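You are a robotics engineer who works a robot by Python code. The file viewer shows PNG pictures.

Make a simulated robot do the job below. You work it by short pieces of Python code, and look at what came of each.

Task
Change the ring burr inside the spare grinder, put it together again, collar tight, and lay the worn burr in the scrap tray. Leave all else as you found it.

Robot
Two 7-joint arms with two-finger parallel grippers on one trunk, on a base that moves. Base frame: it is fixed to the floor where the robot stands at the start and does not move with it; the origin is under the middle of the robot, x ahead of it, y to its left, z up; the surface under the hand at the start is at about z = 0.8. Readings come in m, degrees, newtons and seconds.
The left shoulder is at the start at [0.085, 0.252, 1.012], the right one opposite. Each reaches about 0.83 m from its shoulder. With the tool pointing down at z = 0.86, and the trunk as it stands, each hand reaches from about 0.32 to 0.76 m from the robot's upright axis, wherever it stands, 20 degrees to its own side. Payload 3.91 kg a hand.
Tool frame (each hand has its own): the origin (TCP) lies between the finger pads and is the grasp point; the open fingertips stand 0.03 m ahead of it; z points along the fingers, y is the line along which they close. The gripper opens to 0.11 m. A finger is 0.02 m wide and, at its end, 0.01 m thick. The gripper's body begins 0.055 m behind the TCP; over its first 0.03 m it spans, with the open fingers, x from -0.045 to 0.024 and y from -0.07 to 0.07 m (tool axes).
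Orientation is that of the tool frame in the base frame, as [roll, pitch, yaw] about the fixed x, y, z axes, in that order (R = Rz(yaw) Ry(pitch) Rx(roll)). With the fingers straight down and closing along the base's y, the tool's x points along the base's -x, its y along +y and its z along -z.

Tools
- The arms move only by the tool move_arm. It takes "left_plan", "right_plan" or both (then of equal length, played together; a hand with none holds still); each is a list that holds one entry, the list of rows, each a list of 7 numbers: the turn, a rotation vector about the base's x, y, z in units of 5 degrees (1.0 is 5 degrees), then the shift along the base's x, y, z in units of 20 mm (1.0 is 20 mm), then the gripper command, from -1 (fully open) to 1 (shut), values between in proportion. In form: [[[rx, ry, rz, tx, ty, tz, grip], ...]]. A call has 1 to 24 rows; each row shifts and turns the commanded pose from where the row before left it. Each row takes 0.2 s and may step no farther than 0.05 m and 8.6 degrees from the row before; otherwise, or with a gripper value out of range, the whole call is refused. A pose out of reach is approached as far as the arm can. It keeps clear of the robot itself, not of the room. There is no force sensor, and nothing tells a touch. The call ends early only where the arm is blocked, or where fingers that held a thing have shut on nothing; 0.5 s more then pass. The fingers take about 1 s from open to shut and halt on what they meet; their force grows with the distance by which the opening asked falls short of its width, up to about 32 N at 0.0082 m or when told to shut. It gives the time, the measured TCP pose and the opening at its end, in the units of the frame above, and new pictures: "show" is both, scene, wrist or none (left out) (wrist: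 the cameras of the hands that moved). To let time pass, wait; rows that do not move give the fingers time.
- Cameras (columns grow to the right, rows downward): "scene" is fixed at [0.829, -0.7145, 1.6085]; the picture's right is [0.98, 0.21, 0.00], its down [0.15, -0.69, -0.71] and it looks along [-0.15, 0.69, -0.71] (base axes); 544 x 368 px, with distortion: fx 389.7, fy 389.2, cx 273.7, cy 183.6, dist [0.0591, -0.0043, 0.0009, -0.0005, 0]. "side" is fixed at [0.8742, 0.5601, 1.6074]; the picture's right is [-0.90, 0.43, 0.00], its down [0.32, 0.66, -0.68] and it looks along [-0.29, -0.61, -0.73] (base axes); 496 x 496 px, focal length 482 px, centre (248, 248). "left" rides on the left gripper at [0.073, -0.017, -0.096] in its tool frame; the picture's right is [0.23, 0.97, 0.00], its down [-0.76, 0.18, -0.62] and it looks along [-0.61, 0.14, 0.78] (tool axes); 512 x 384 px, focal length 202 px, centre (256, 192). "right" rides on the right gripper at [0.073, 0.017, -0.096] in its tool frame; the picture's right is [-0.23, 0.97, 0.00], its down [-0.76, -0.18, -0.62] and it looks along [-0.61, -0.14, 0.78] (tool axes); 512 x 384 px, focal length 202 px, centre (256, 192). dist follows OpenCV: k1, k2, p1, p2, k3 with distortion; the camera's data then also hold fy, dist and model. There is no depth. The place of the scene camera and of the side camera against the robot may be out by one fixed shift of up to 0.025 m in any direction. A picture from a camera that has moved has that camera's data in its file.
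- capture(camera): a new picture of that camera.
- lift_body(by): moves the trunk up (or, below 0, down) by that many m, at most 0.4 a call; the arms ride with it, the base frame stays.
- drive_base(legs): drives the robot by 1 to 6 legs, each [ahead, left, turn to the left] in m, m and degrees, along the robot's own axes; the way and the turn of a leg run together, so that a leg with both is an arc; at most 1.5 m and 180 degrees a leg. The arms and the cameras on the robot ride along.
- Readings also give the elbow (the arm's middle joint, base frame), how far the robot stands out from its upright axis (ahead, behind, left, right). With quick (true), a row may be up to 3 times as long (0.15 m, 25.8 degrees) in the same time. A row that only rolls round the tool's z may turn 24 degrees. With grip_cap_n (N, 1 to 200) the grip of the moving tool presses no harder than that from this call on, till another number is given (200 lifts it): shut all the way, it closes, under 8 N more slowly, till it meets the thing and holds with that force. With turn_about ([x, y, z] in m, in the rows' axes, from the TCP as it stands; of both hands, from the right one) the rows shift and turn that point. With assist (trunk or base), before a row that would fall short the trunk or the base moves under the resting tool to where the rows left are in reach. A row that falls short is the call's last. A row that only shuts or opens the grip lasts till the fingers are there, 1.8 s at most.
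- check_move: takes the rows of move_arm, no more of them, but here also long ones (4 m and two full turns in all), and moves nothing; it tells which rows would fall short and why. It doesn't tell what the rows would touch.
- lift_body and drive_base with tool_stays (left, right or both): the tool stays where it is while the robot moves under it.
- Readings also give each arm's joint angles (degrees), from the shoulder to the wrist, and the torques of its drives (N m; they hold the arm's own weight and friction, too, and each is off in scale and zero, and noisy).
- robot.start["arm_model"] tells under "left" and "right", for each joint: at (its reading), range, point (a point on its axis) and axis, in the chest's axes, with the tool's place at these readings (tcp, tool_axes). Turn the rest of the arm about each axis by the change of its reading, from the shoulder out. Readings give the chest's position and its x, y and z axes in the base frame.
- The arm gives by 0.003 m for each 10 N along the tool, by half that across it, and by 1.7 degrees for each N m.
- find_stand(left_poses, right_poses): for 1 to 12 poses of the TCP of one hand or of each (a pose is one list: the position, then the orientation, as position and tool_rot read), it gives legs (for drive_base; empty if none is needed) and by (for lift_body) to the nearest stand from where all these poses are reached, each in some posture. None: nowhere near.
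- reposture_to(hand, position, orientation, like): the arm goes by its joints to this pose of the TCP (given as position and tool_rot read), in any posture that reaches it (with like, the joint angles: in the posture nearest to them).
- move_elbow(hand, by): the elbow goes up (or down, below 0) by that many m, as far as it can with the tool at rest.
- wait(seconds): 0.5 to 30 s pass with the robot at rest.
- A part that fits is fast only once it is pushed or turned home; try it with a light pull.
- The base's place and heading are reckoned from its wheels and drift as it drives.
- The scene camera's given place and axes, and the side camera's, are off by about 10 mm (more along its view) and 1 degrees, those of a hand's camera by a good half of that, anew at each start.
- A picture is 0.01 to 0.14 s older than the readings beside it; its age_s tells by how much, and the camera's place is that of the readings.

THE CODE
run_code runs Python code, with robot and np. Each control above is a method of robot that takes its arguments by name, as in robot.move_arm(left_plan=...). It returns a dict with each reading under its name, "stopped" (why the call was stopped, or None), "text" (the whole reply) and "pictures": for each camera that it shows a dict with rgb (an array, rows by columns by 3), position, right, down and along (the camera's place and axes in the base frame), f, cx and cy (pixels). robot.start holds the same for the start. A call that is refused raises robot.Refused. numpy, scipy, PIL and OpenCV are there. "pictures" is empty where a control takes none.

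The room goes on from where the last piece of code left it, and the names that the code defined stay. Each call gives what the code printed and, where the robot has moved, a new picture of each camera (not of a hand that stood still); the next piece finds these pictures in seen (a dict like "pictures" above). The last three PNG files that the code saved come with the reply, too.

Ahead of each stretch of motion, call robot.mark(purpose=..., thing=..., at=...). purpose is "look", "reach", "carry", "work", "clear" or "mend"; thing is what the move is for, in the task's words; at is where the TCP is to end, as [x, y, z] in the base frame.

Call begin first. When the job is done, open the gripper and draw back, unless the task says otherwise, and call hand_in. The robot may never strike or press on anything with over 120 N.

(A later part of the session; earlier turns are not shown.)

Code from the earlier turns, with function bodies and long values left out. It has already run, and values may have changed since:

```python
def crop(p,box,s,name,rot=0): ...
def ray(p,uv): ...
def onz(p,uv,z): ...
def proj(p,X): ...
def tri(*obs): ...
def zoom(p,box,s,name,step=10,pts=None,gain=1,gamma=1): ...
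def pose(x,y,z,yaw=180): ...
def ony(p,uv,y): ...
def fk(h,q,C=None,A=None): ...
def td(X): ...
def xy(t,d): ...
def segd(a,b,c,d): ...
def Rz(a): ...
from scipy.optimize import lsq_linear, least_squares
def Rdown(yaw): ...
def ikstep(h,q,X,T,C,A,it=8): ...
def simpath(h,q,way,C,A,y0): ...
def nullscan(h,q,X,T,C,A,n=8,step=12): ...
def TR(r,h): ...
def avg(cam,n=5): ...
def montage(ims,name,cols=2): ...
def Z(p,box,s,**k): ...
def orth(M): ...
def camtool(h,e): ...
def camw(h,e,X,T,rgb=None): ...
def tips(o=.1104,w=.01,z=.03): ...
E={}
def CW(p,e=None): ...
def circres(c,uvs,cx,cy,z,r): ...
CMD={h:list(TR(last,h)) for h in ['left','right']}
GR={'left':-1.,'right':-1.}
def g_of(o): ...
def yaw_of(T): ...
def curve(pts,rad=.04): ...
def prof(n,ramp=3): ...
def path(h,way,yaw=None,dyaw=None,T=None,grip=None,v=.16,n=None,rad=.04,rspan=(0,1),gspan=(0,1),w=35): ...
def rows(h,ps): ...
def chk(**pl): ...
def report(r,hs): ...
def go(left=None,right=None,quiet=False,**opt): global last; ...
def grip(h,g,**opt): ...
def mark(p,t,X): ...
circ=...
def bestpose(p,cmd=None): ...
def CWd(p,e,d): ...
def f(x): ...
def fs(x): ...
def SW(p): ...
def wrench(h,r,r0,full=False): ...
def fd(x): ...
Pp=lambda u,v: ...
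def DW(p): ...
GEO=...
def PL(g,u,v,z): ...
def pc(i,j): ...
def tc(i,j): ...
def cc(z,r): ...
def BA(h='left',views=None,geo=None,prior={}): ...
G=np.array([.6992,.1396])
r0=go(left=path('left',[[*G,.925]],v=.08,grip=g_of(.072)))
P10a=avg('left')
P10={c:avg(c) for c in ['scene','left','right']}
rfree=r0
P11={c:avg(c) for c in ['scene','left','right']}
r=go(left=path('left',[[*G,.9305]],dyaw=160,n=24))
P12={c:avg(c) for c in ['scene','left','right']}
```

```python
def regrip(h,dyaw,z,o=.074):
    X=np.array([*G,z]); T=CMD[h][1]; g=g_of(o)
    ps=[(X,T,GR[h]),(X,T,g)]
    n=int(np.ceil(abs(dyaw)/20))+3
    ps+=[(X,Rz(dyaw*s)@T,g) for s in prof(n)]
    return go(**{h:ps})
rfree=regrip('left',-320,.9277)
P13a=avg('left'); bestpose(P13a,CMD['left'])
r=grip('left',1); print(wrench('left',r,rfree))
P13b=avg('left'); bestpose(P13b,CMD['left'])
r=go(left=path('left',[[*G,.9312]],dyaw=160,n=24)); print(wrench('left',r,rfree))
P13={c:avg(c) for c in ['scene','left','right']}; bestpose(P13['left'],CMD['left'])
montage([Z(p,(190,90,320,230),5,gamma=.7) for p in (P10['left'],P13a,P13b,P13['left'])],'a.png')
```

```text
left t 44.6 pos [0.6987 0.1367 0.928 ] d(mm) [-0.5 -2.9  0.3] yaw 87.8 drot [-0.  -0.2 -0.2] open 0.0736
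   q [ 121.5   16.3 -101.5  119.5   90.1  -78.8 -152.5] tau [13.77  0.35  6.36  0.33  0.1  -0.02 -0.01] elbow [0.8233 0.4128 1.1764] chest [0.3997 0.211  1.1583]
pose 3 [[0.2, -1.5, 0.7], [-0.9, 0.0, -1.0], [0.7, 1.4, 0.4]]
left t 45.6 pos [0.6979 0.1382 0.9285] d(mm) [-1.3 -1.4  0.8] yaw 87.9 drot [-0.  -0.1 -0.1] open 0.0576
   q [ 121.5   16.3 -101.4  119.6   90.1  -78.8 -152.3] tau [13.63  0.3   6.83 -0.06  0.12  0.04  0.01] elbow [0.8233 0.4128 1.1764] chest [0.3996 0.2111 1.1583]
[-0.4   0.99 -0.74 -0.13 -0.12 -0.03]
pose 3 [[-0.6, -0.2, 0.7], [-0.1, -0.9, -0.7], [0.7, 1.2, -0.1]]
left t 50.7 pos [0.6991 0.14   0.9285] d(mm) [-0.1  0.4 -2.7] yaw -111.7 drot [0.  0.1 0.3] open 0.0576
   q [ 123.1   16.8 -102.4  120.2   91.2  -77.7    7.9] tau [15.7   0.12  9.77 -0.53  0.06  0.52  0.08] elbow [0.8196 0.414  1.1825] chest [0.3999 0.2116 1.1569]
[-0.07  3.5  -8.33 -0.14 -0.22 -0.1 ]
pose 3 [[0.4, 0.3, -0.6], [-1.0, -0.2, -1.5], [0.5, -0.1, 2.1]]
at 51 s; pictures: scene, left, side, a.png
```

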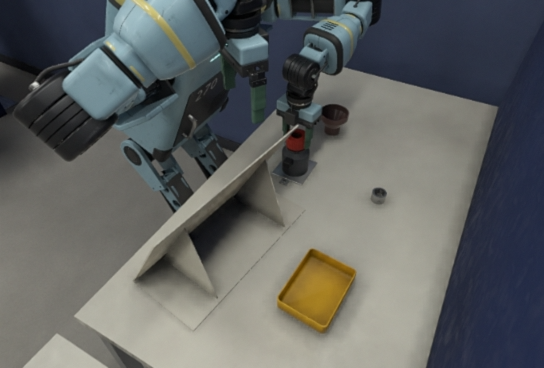

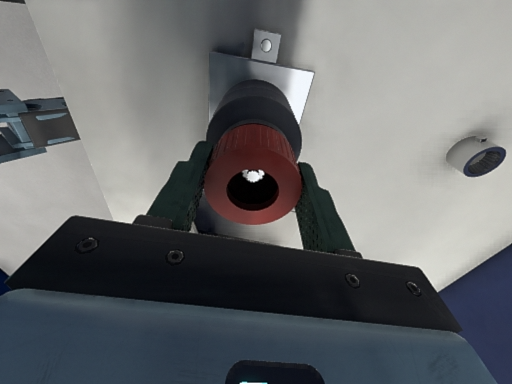

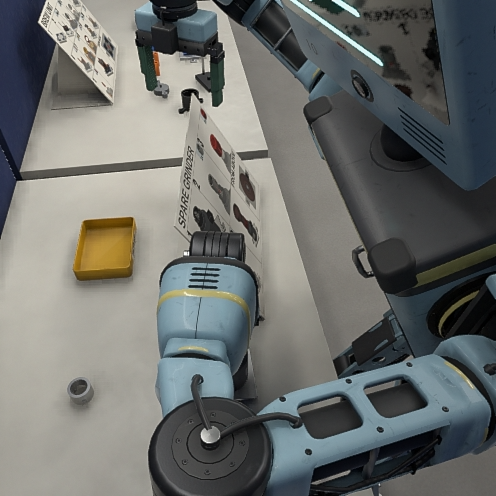

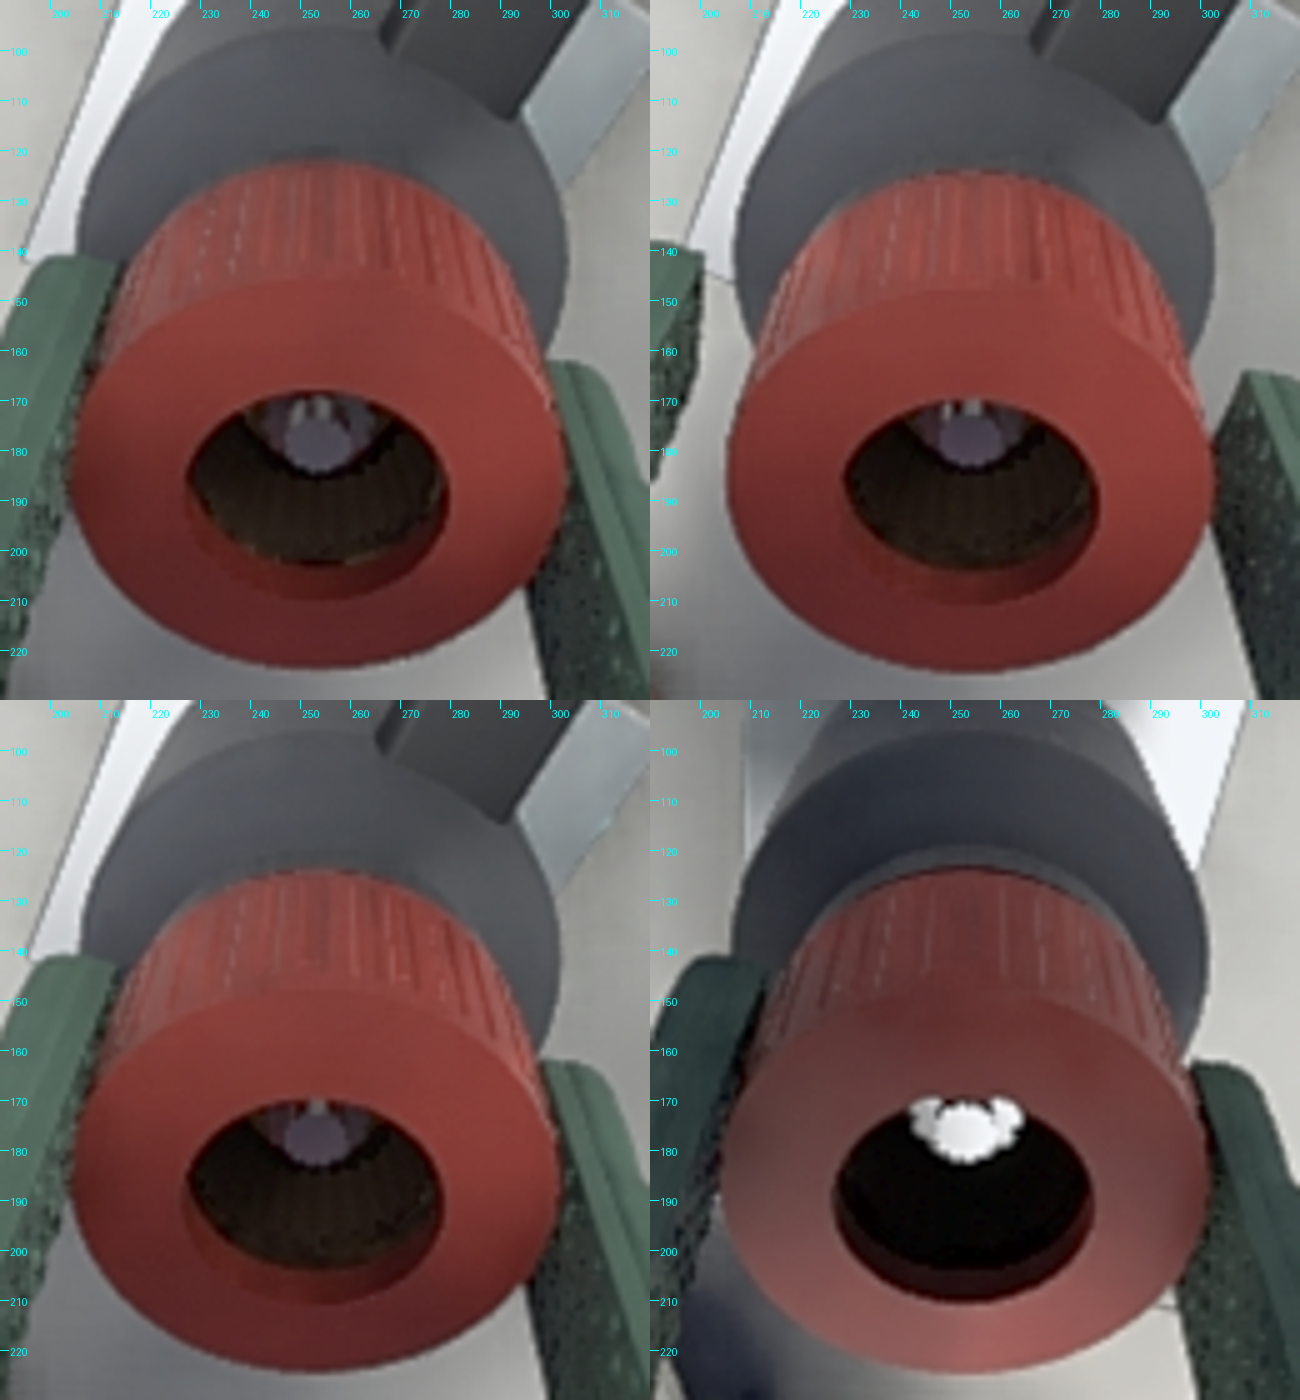

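```python
r=go(left=path('left',[[*G,.9325]],dyaw=160,n=24)); print(wrench('left',r,rfree))
P14={c:avg(c) for c in ['scene','left','right']}; bestpose(P14['left'],CMD['left'])
montage([Z(p['left'],(190,90,320,230),5,gamma=.7) for p in (P12,P14)]+[Z(p['scene'],(275,120,320,165),15,gamma=.7) for p in (P12,P14)],'a.png')
```

```text
left t 55.7 pos [0.6961 0.1377 0.9307] d(mm) [-3.1 -1.9 -1.8] yaw 48.3 drot [-0.4  0.2  0.3] open 0.0576
   q [ 125.1   16.  -104.   120.1   92.3  -75.4  168.1] tau [15.07  1.99  7.74 -0.3  -0.04 -0.44  0.02] elbow [0.8205 0.413  1.1934] chest [0.3987 0.2109 1.1582]
[-2.51 -1.9  -5.56  0.07 -0.14 -0.03]
pose 3 [[-1.7, -0.9, -0.4], [0.3, -0.1, -1.1], [1.4, 1.0, 1.4]]
at 56 s; pictures: scene, left, side, a.png
```

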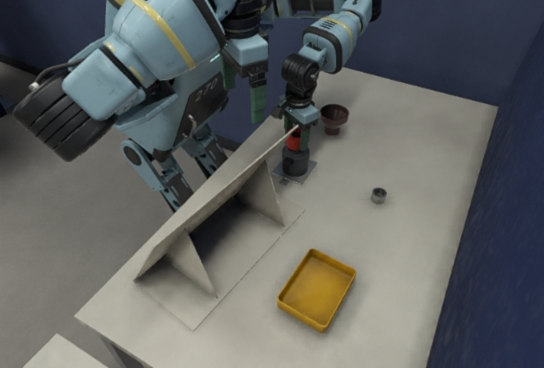

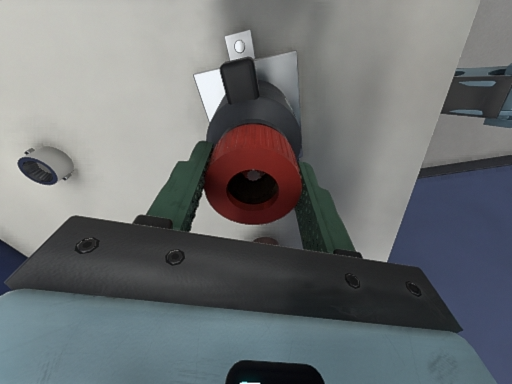

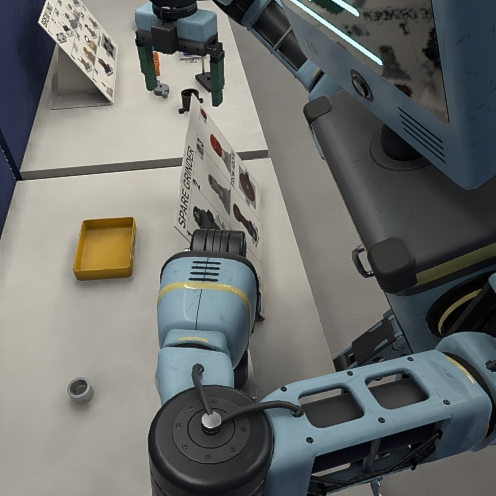

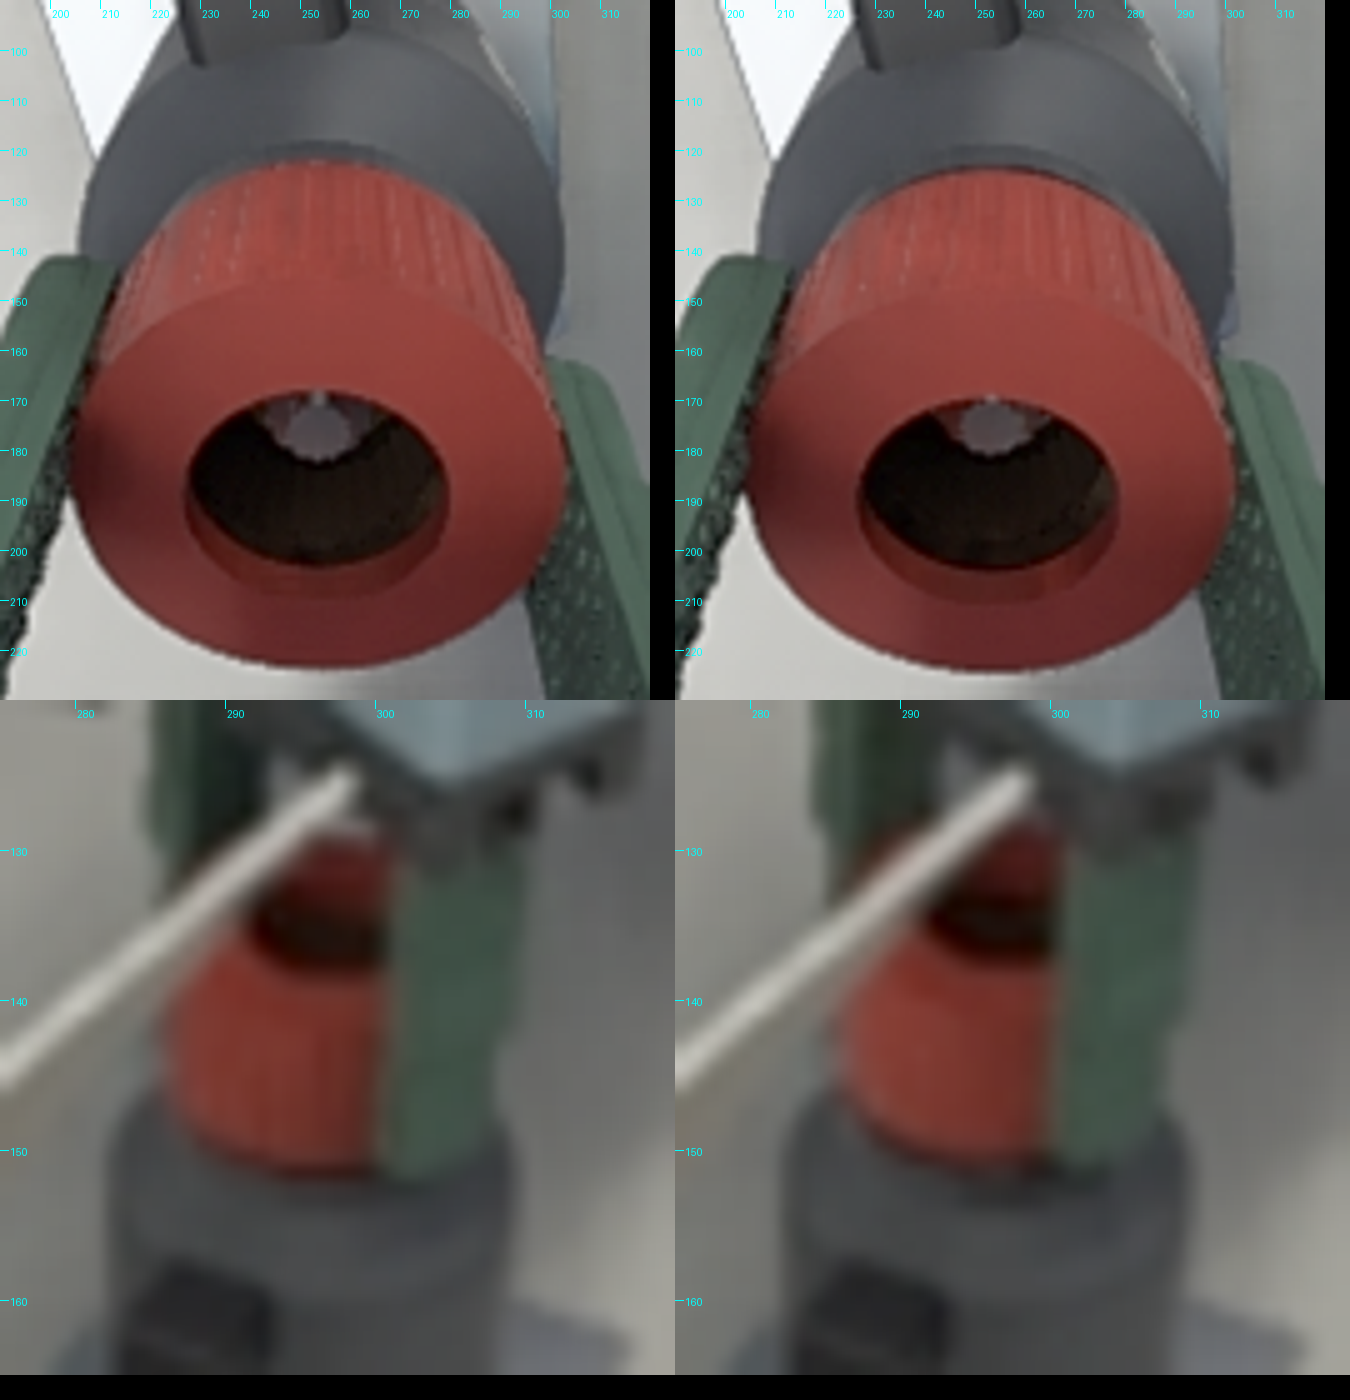

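```python
r=go(left=path('left',[[*G,.9355]],n=2)); print(wrench('left',r,rfree))
P15={c:avg(c) for c in ['left']}; bestpose(P15['left'],CMD['left'])
montage([Z(p['left'],(190,90,320,230),5,gamma=.7) for p in (P14,P15)],'a.png')
```

```text
left t 56.2 pos [0.6961 0.1377 0.9307] d(mm) [-3.1 -1.9 -4.8] yaw 48.4 drot [-0.3  0.1  0.4] open 0.0576
   q [ 125.1   16.  -104.   120.2   92.3  -75.4  168.2] tau [17.38  1.68  9.42 -1.28  0.05 -0.72  0.05] elbow [0.819  0.4136 1.1984] chest [0.399  0.2106 1.1581]
[ -3.64  -0.57 -12.31  -0.43  -0.26  -0.07]
pose 3 [[-1.7, -0.9, -1.4], [0.3, -0.0, -2.0], [1.4, 1.0, 3.4]]
at 56 s; pictures: scene, side, a.png
```

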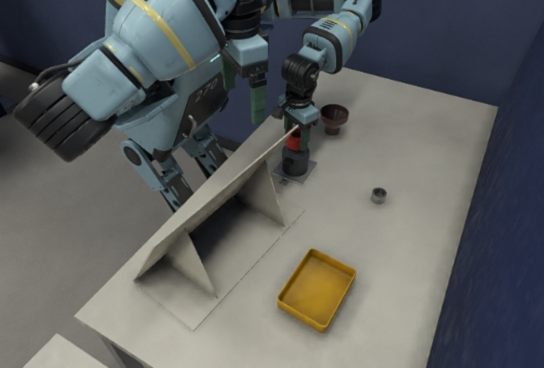

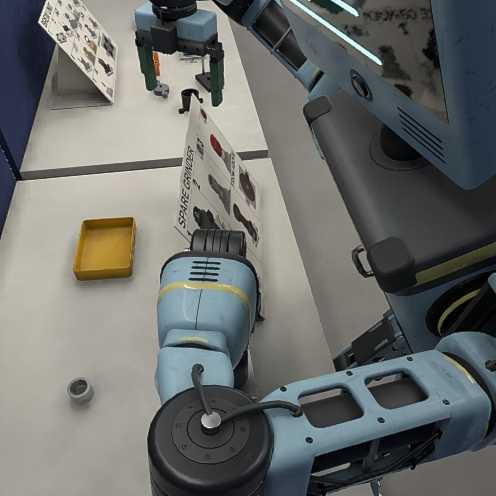

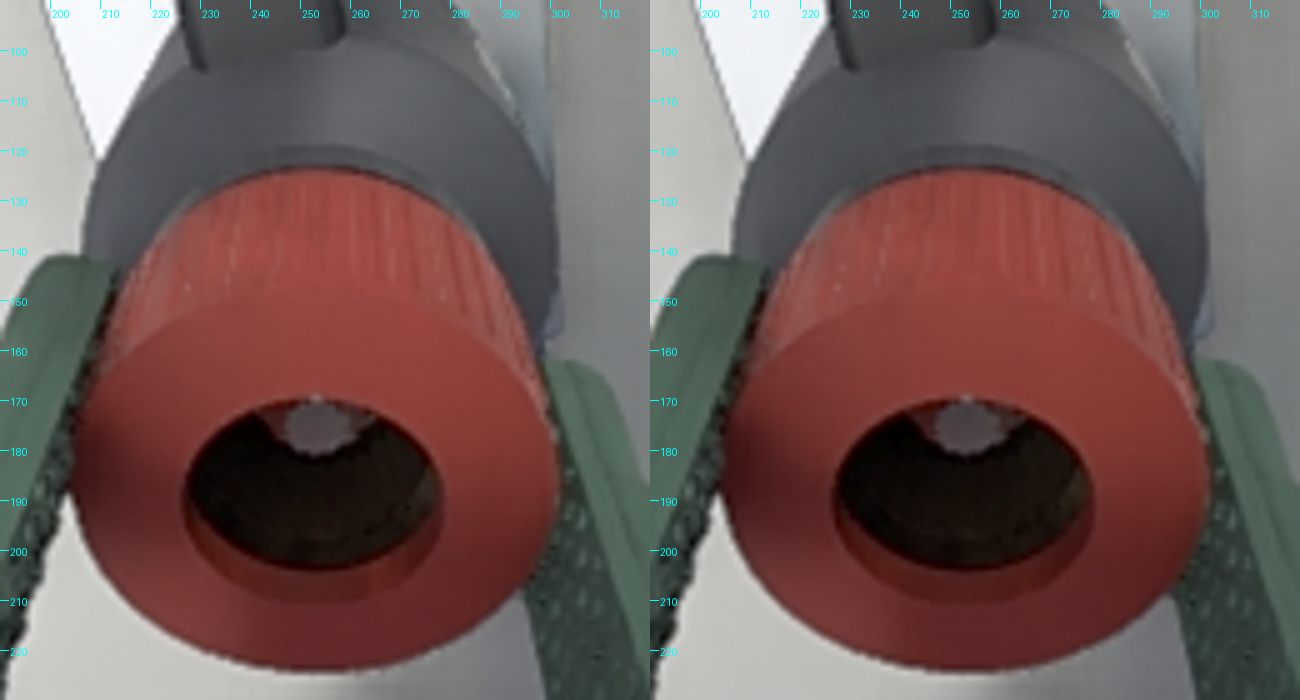

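```python
rfree=regrip('left',-320,.9300)
P16a=avg('left'); bestpose(P16a,CMD['left'])
r=grip('left',1); print(wrench('left',r,rfree))
P16b=avg('left'); bestpose(P16b,CMD['left'])
r=go(left=path('left',[[*G,.9345]],dyaw=160,n=24)); print(wrench('left',r,rfree))
P16={c:avg(c) for c in ['scene','left','right']}; bestpose(P16['left'],CMD['left'])
montage([Z(p,(190,90,320,230),5,gamma=.7) for p in (P16a,P16b,P13['left'],P16['left'])],'a.png')
```

```text
left t 60.9 pos [0.6988 0.1371 0.931 ] d(mm) [-0.4 -2.5  1. ] yaw 88.1 drot [ 0.1 -0.1  0.1] open 0.0738
   q [ 122.    16.5 -101.3  119.7   90.8  -78.9 -152.2] tau [13.1   0.44  6.39  0.11  0.07  0.02  0.06] elbow [0.823  0.4148 1.1793] chest [0.3998 0.2107 1.1577]
pose 3 [[0.2, -1.7, 0.2], [-0.7, 0.8, 0.7], [0.6, 0.8, -0.8]]
left t 62.0 pos [0.6986 0.1383 0.9321] d(mm) [-0.6 -1.3  2.1] yaw 88.1 drot [ 0.1 -0.1  0.1] open 0.0572
   q [ 122.1   16.5 -101.2  119.7   90.9  -79.  -152.2] tau [13.7   0.35  6.61  0.46  0.14 -0.04 -0.04] elbow [0.823  0.4148 1.1793] chest [0.3998 0.2107 1.1577]
[ 0.43 -0.72 -1.46  0.03  0.04  0.1 ]
pose 3 [[-0.1, -0.8, 0.7], [-0.3, 0.2, 0.8], [0.5, 0.5, -1.4]]
left t 67.1 pos [0.6992 0.1399 0.9357] d(mm) [0.  0.3 1.2] yaw -111.7 drot [ 0.2 -0.4  0.3] open 0.0572
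   q [ 123.7   16.3 -102.2  120.    91.7  -78.     8.1] tau [13.75 -0.58  6.84 -0.79 -0.04  0.8   0.  ] elbow [0.8229 0.4133 1.19  ] chest [0.3991 0.2121 1.1578]
[-0.29  4.67  0.57 -0.16 -0.3   0.05]
pose 3 [[0.4, 0.4, 0.6], [-0.8, -0.5, 0.0], [0.4, 0.1, -0.6]]
at 67 s; pictures: scene, left, side, a.png
```

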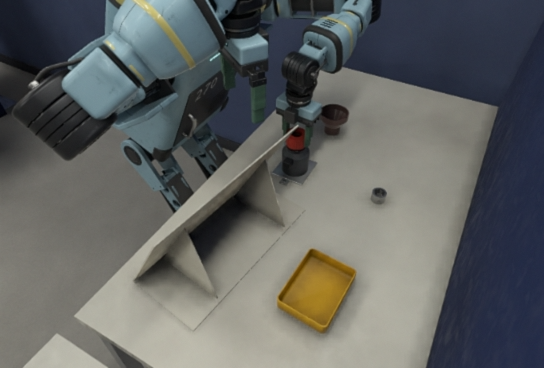

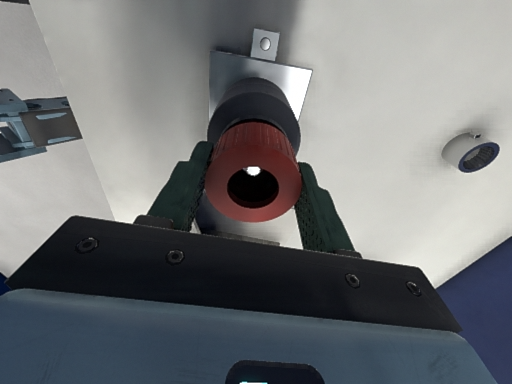

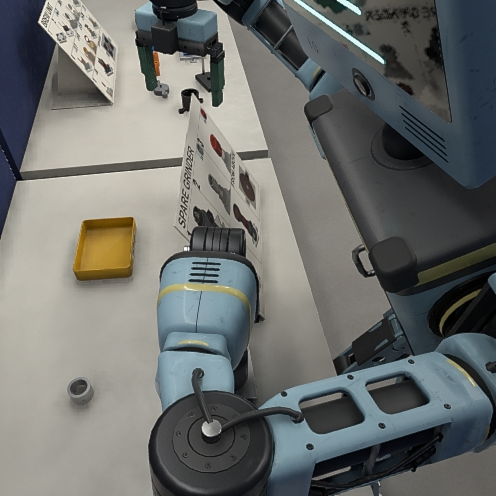

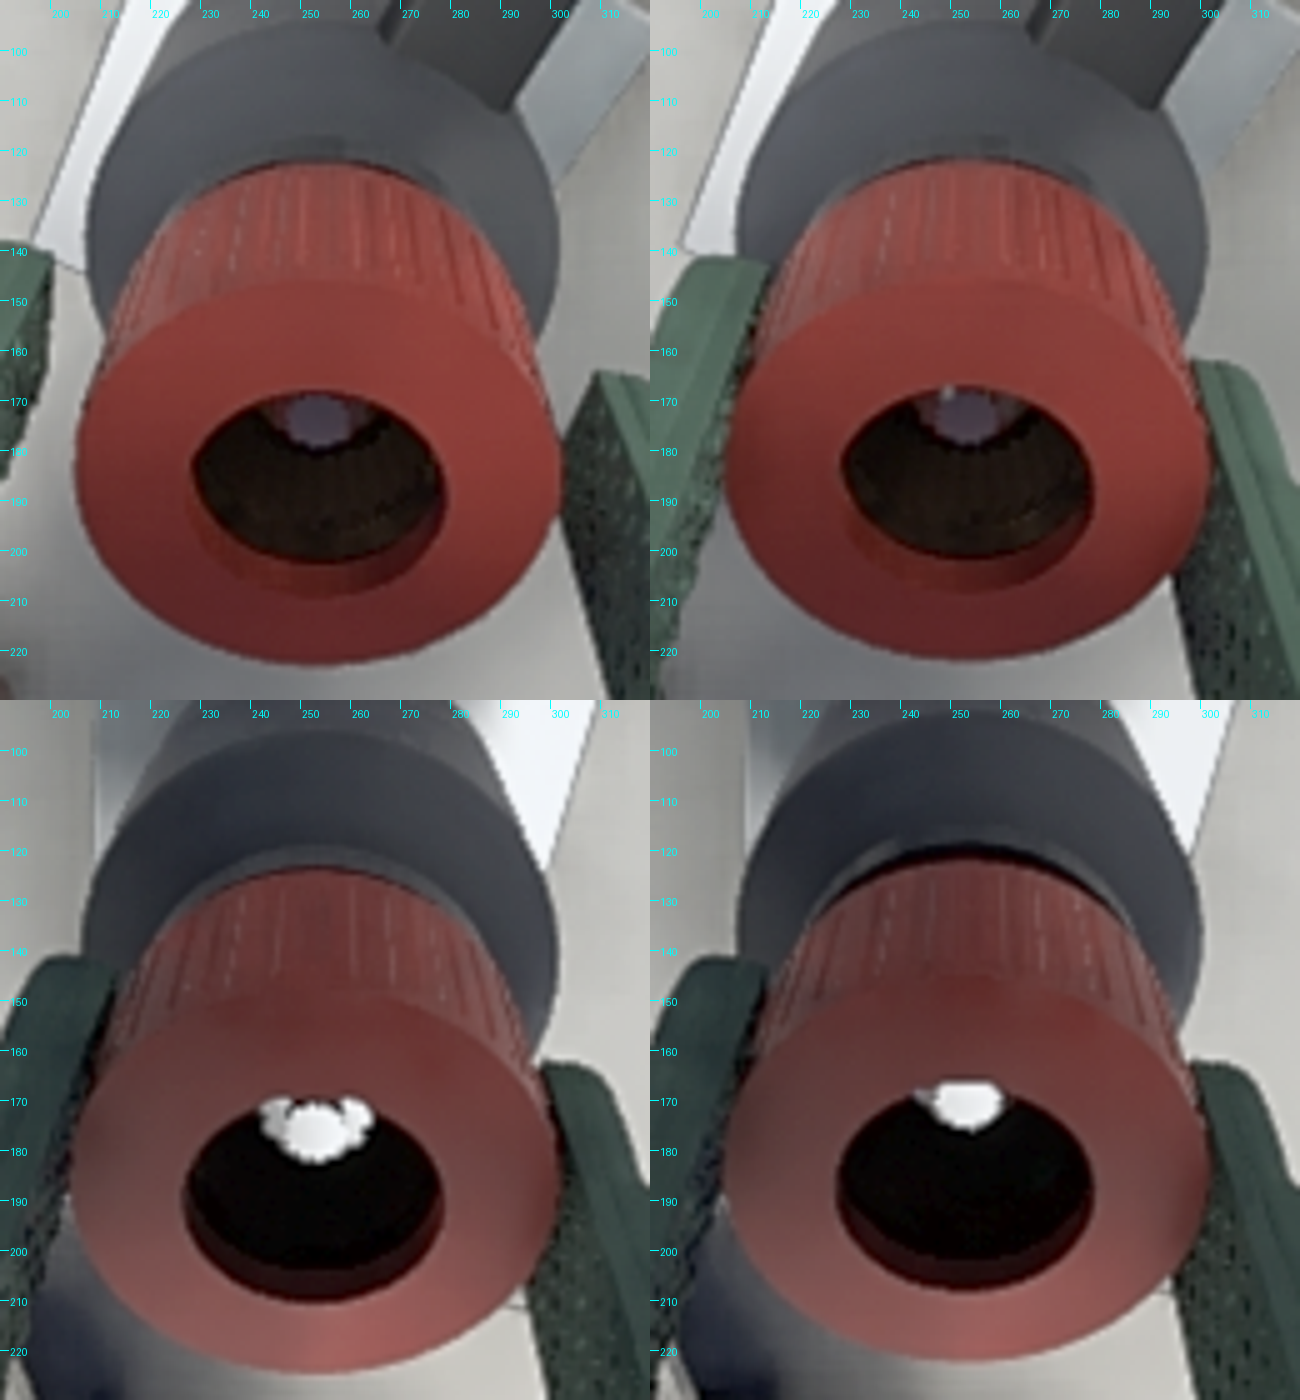

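```python
CP=np.array([.85,.20])
mark('carry','collar',[*CP,.837])
r=go(left=path('left',[[*G,.9395]],n=2)); w=wrench('left',r,rfree); print(w)
if w[2]>-6:
    r=go(left=path('left',[[*G,.985]],v=.08)); print(wrench('left',r,rfree))
P17={c:avg(c) for c in ['scene','left','right']}; bestpose(P17['left'],CMD['left'])
montage([Z(P17['left'],(190,70,320,230),5,gamma=.7),Z(P17['scene'],(275,105,320,165),14,gamma=.7),Z(P17['right'],(320,130,380,200),11,gamma=.7)],'a.png',3)
```

```text
left t 67.7 pos [0.6993 0.1387 0.9386] d(mm) [ 0.1 -0.9 -0.9] yaw -111.5 drot [ 0.3 -0.1  0.5] open 0.0572
   q [ 123.9   16.5 -101.8  120.    92.4  -78.2    7.9] tau [15.12  0.15  8.34 -1.18 -0.44  0.63 -0.06] elbow [0.8213 0.4144 1.1934] chest [0.399  0.2118 1.1577]
[-1.82  4.44 -3.98 -0.07 -0.19  0.11]
left t 69.2 pos [0.6981 0.1365 0.9853] d(mm) [-1.1 -3.1  0.3] yaw -111.7 drot [-0.1 -0.3  0.3] open 0.0572
   q [127.6  17.  -96.7 119.6  98.4 -81.7   6.5] tau [13.85  1.15  6.36 -0.98  0.12 -0.05  0.05] elbow [0.8163 0.4202 1.2161] chest [0.3989 0.2115 1.1583]
[-2.51  0.44 -1.36 -0.16 -0.44 -0.01]
pose 3 [[-0.7, -0.7, 0.6], [0.3, -1.7, -0.9], [0.4, 2.4, 0.3]]
at 69 s; pictures: scene, left, side, a.png
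```

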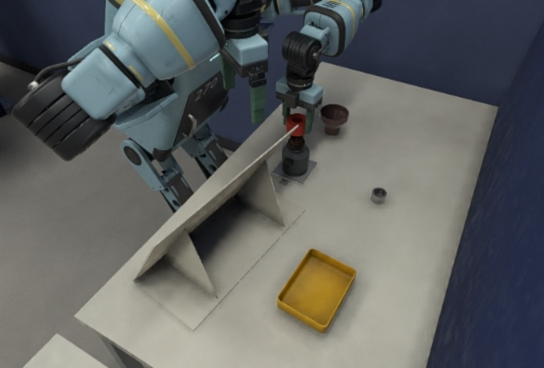

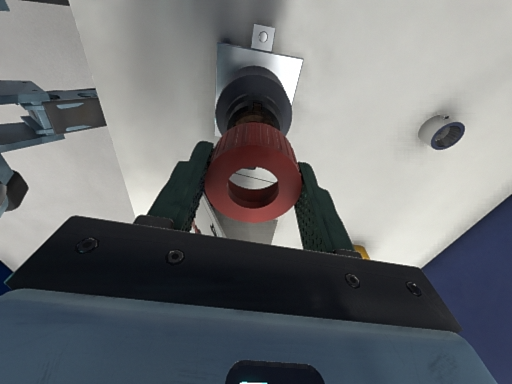

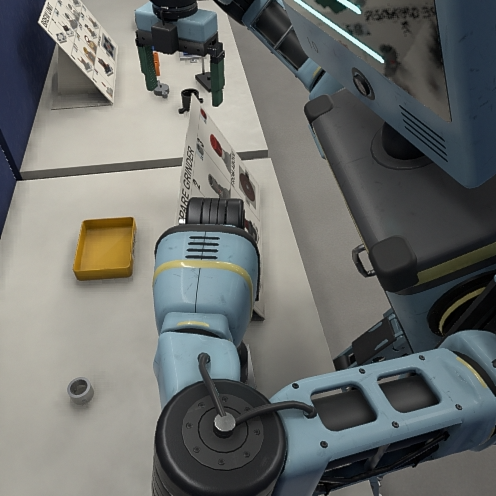

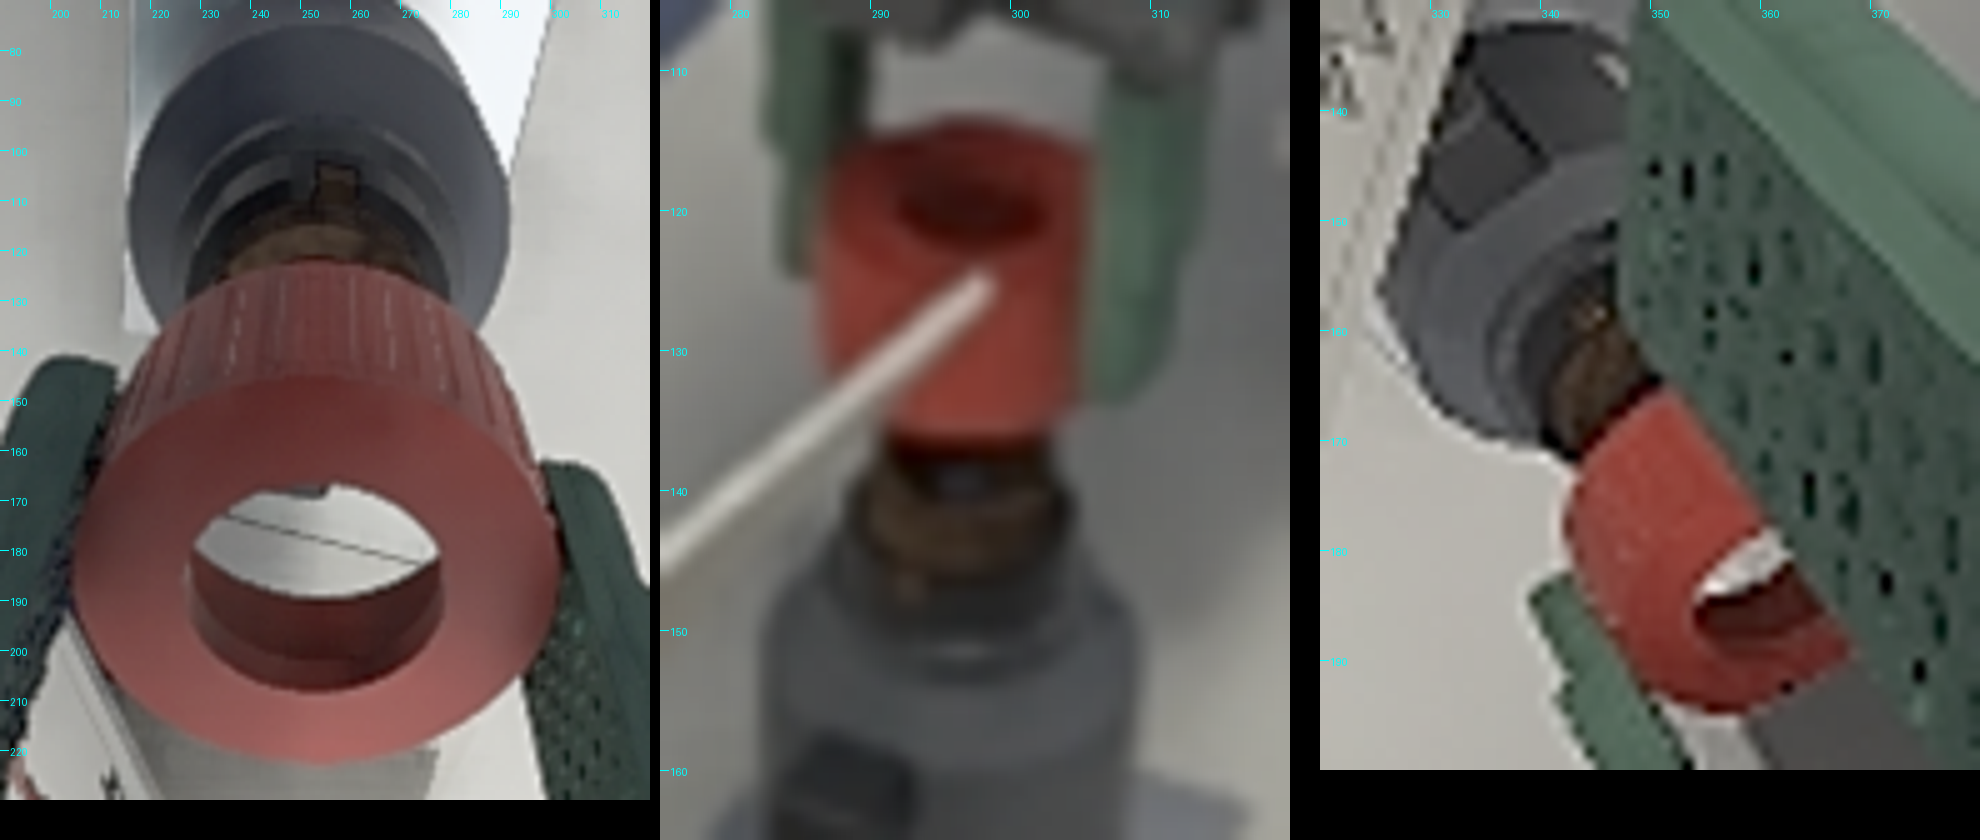

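```python
ct=camtool('left',E['left'])
def tcirc(ct,uvs,x0,free):
    x0=np.array(x0,float)
    def f(y):
        x=x0.copy(); x[free]=y; return circres(ct,uvs,*x)
    s=least_squares(f,x0[free]); x0[free]=s.x; return x0,np.round(s.fun,2)
top=tcirc(ct,[(227,185.5),(279,187),(253,166.3),(253,208.3)],[0,0,0,.0153],[0,1,2]); print(top)
bot=tcirc(ct,[(253,121.8)],[top[0][0],top[0][1],.03,.0288],[2]); print(bot)
CP=np.array([.86,.20])
pl=path('left',[[*CP,.985],[*CP,.843]],rad=.08,v=.15,yaw=-112); 
if 'every row' in chk(left=pl):
    mark('carry','collar',[*CP,.835])
    r0=go(left=pl)
    P18={c:avg(c) for c in ['scene','left','right','side']}; bestpose(P18['left'],CMD['left'])
    montage([Z(P18['side'],(190,310,260,400),9,gamma=.6),Z(P18['scene'],(275,115,320,175),14,gamma=.6),Z(P18['right'],(320,130,380,200),11,gamma=.6)],'a.png',3)
```

```text
(array([ 0.0008, -0.0003,  0.0005,  0.0153]), array([-0.18, -0.18,  0.19,  0.17]))
(array([ 0.0008, -0.0003,  0.0307,  0.0288]), array([0.]))
check: every row is in reach
left t 72.2 pos [0.8577 0.1984 0.8435] d(mm) [-2.3 -1.6  0.5] yaw -111.7 drot [ 0.  -0.2  0.3] open 0.0572
   q [ 113.6   29.4 -107.5   99.9   84.7  -72.2  -23.1] tau [15.72  0.15  6.13  0.22 -0.05  0.06 -0.09] elbow [0.821  0.4894 1.129 ] chest [0.3991 0.2115 1.1578]
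pose 3 [[-0.4, -0.6, 0.3], [-1.6, -0.4, -0.1], [1.9, 1.0, -0.2]]
at 72 s; pictures: scene, left, side, a.png
```

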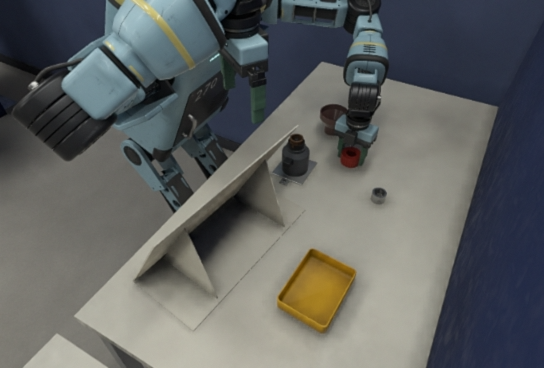

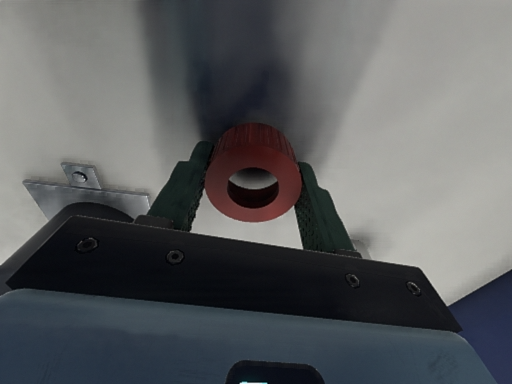

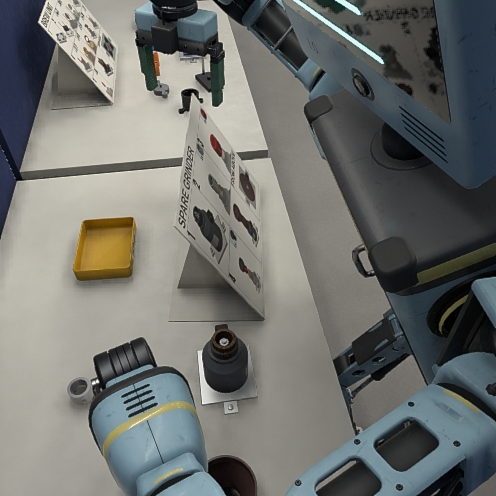

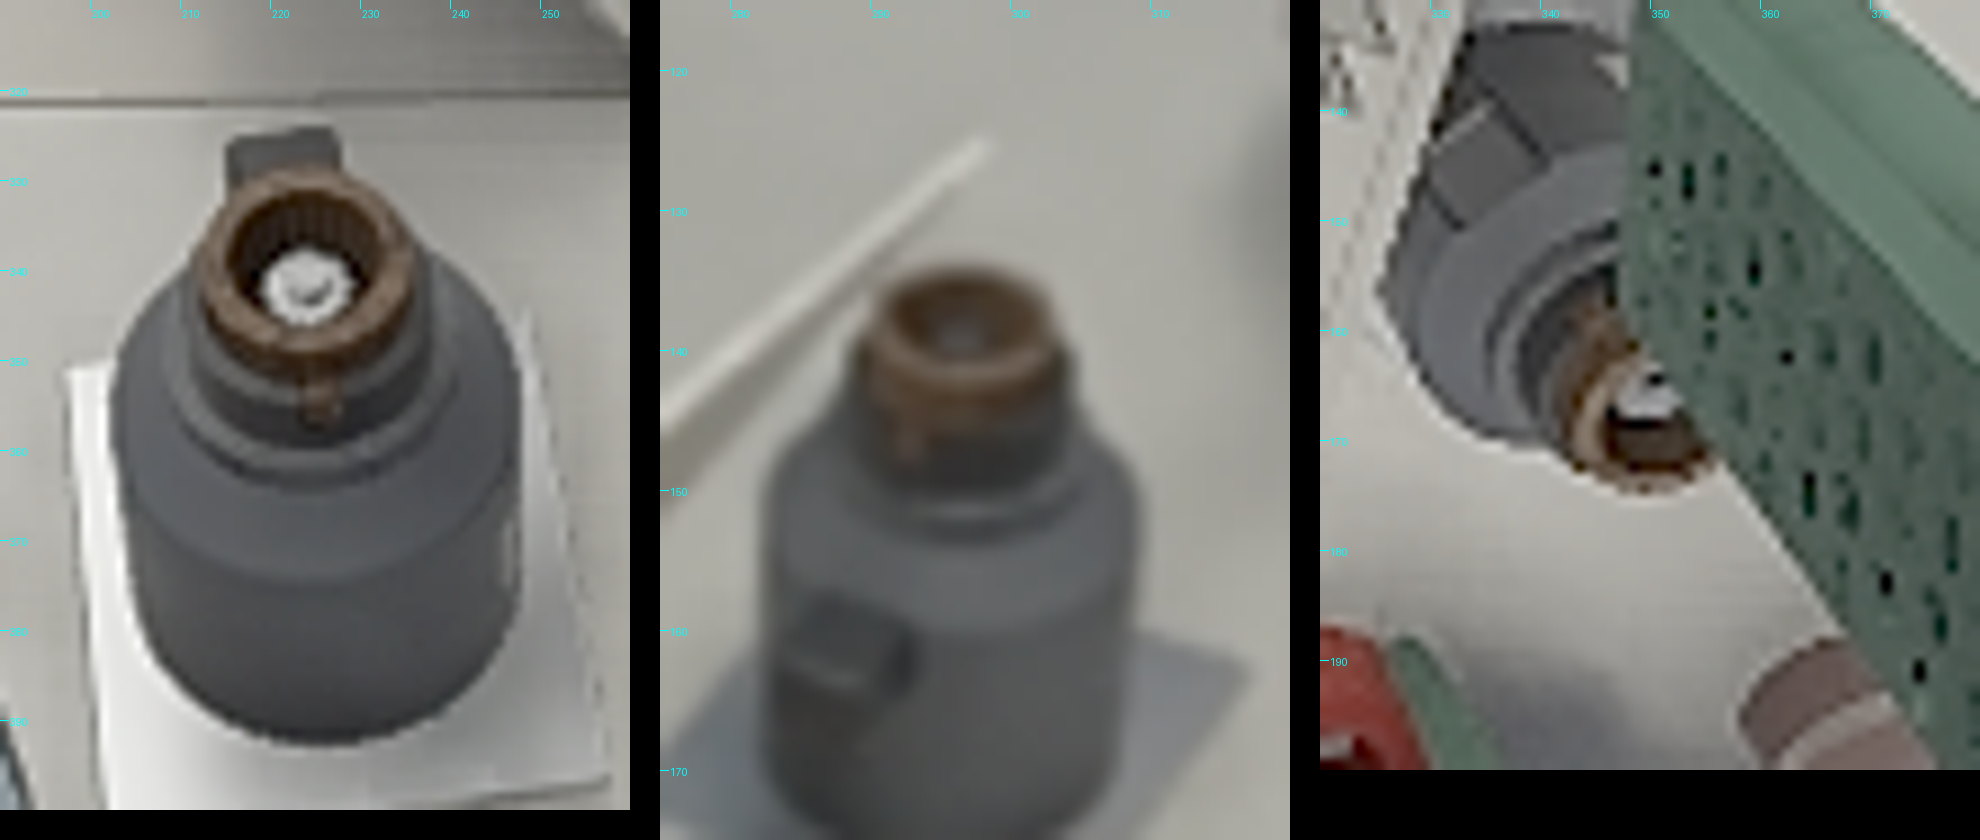

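```python
r=go(left=path('left',[[*CP,.8308]],n=4)); print(wrench('left',r,r0))
montage([Z(P12['left'],(5,135,80,195),10),Z(P11['left'],(437,125,512,185),10),Z(P17['left'],(405,105,480,165),10),Z(P17['left'],(215,80,290,140),10,gamma=.55)],'a.png')
```

```text
left t 73.2 pos [0.8595 0.1985 0.8347] d(mm) [-0.5 -1.5  3.9] yaw -111.9 drot [-0.1  0.   0.1] open 0.0572
   q [ 112.5   29.1 -107.6   98.7   84.3  -71.6  -23.9] tau [14.24  0.49  5.87  0.83 -0.3   0.1  -0.03] elbow [0.8225 0.4863 1.1244] chest [0.3984 0.2117 1.1579]
[ 1.31 -0.46  1.99  0.13  0.47 -0.04]
at 73 s; pictures: scene, left, side, a.png
```

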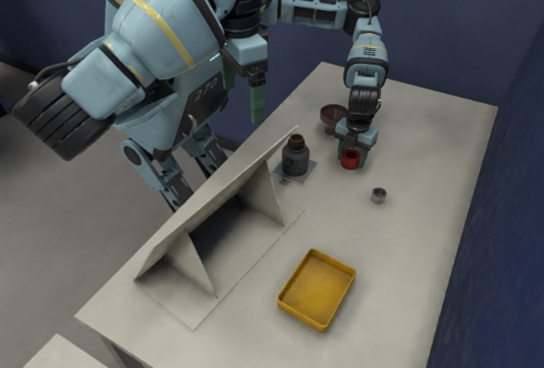

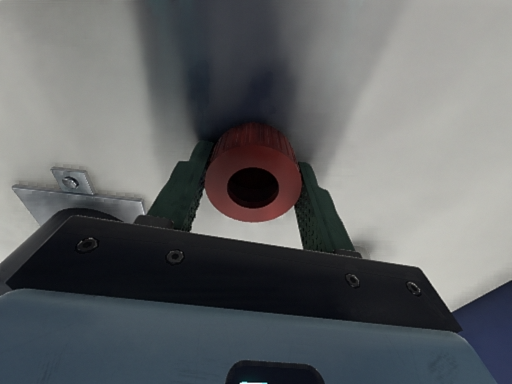

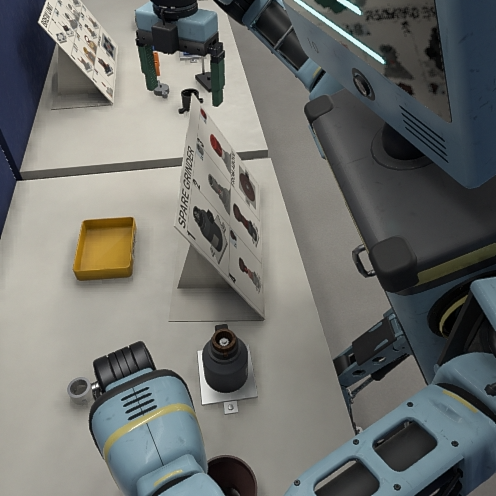

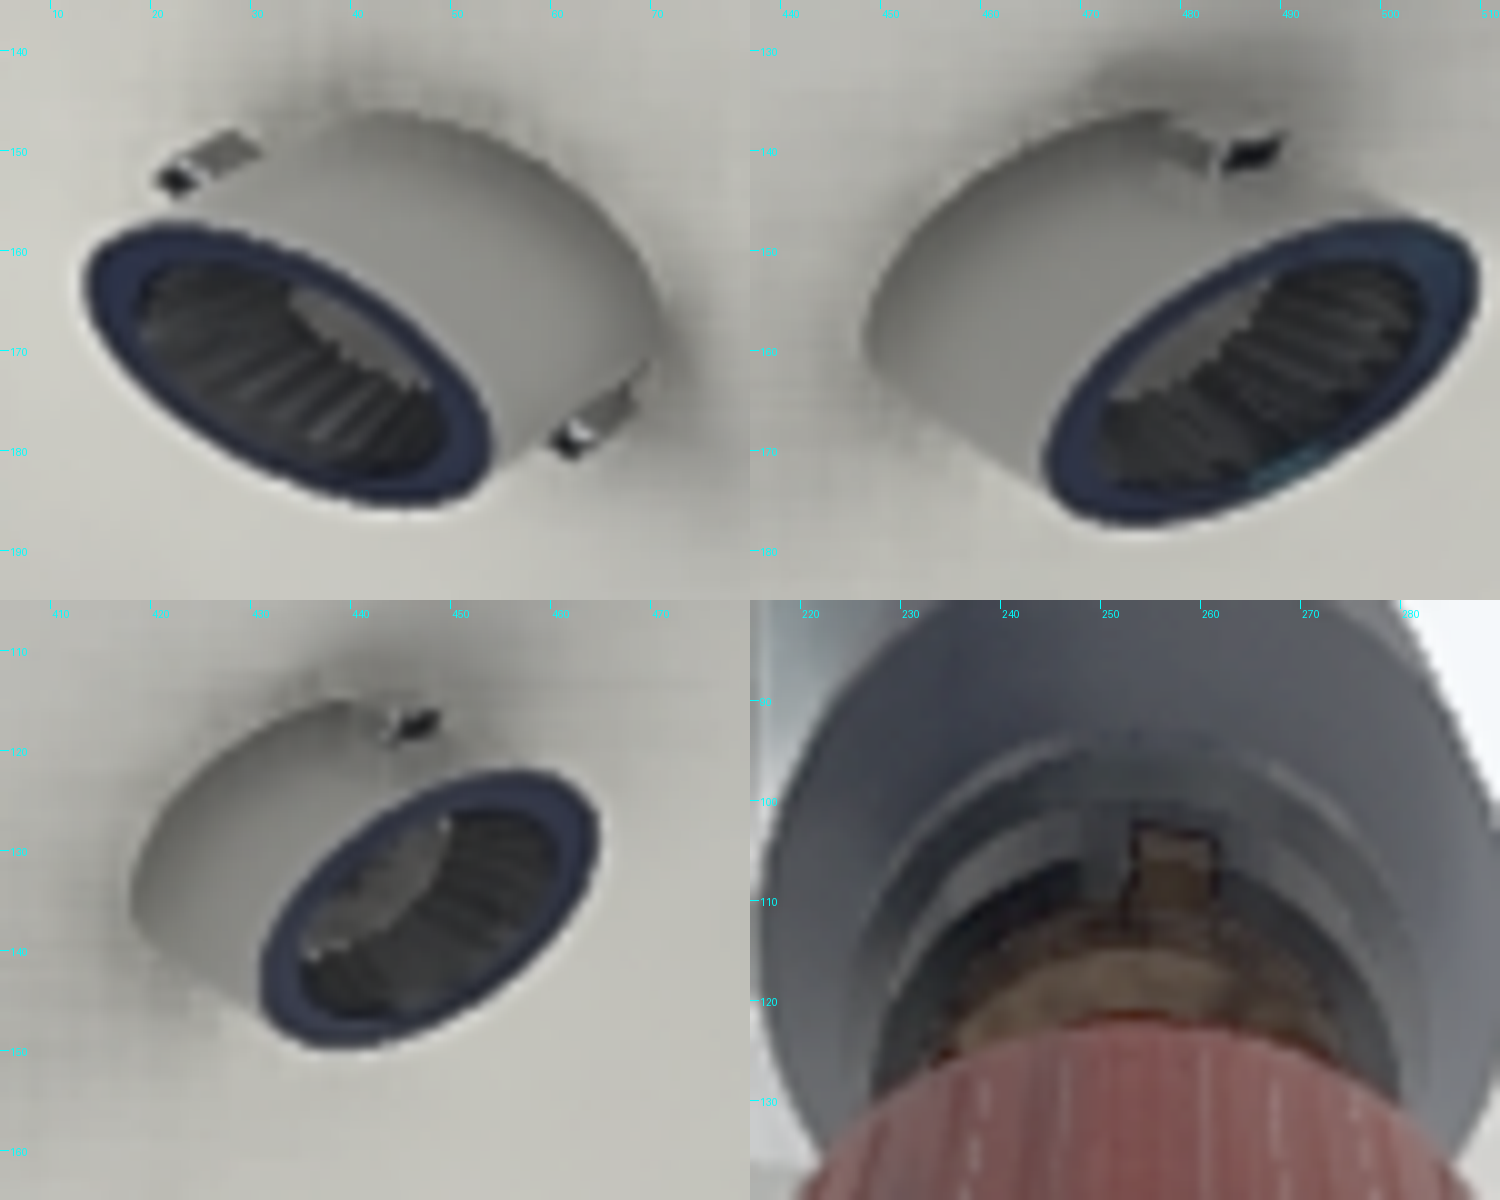

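```python
from scipy.ndimage import map_coordinates
def edgepts(p,cen,rmin,rmax,angs,sign=1,chan=None):
    a=p['rgb'].astype(float); a=a.mean(2) if chan is None else a@np.array(chan); out=[]
    for t in np.radians(angs):
        rr=np.arange(rmin,rmax,.1); u=cen[0]+rr*np.cos(t); v=cen[1]+rr*np.sin(t)
        pr=map_coordinates(a,[v-.5,u-.5],order=3,mode='nearest'); g=sign*np.gradient(pr); k=np.argmax(g); out.append((u[k],v[k]))
    return out
def edgefit(c,cir,angs,half=3,sign=0,chan=None):
    a=c['rgb'].astype(float); a=a.mean(2) if chan is None else a@np.array(chan); out=[]
    cx,cy,z,r=cir
    for t in np.radians(angs):
        P=proj(c,np.array([[cx+r*np.cos(t+d),cy+r*np.sin(t+d),z] for d in (-.01,0,.01)]+[[cx,cy,z]]))
        tg=P[2]-P[0]; n=np.array([tg[1],-tg[0]]); n/=np.linalg.norm(n)
        if n@(P[1]-P[3])<0: n=-n
        s=np.arange(-half,half+.01,.1); uv=P[1]+s[:,None]*n
        pr=map_coordinates(a,[uv[:,1]-.5,uv[:,0]-.5],order=3,mode='nearest'); g=np.gradient(pr); g=np.abs(g) if sign==0 else sign*g
        k=np.argmax(g)
        if 0<k<len(s)-1: out.append(tuple(uv[k]))
    return out
e12=edgepts(P12['left'],(34,171.5),6,27,range(0,360,20)); e11=edgepts(P11['left'],(488,162),6,27,range(0,360,20)); e17=edgepts(P17['left'],(448,136),6,23,range(0,360,20))
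for P in (P12,): 
    X,T=P['left']['XT']; P['left']['XT']=(X-[0,0,.001],T)
GEO.update(bx=.9466,by=.0625,bz=.8245,br=.019)
bc=lambda g:(g['bx'],g['by'],g['bz'],g['br'])
ims=[Z(P12['left'],(5,135,80,195),6,pts=e12),Z(P11['left'],(437,125,512,185),6,pts=e11),Z(P17['left'],(405,105,480,165),6,pts=e17)]
montage(ims,'a.png',3)
montage([Z(P['left'],(185,15,325,85),9,gamma=.7) for P in (P11,P12,P17)],'b.png',1)
```

```text
at 73 s; pictures: a.png, b.png
```

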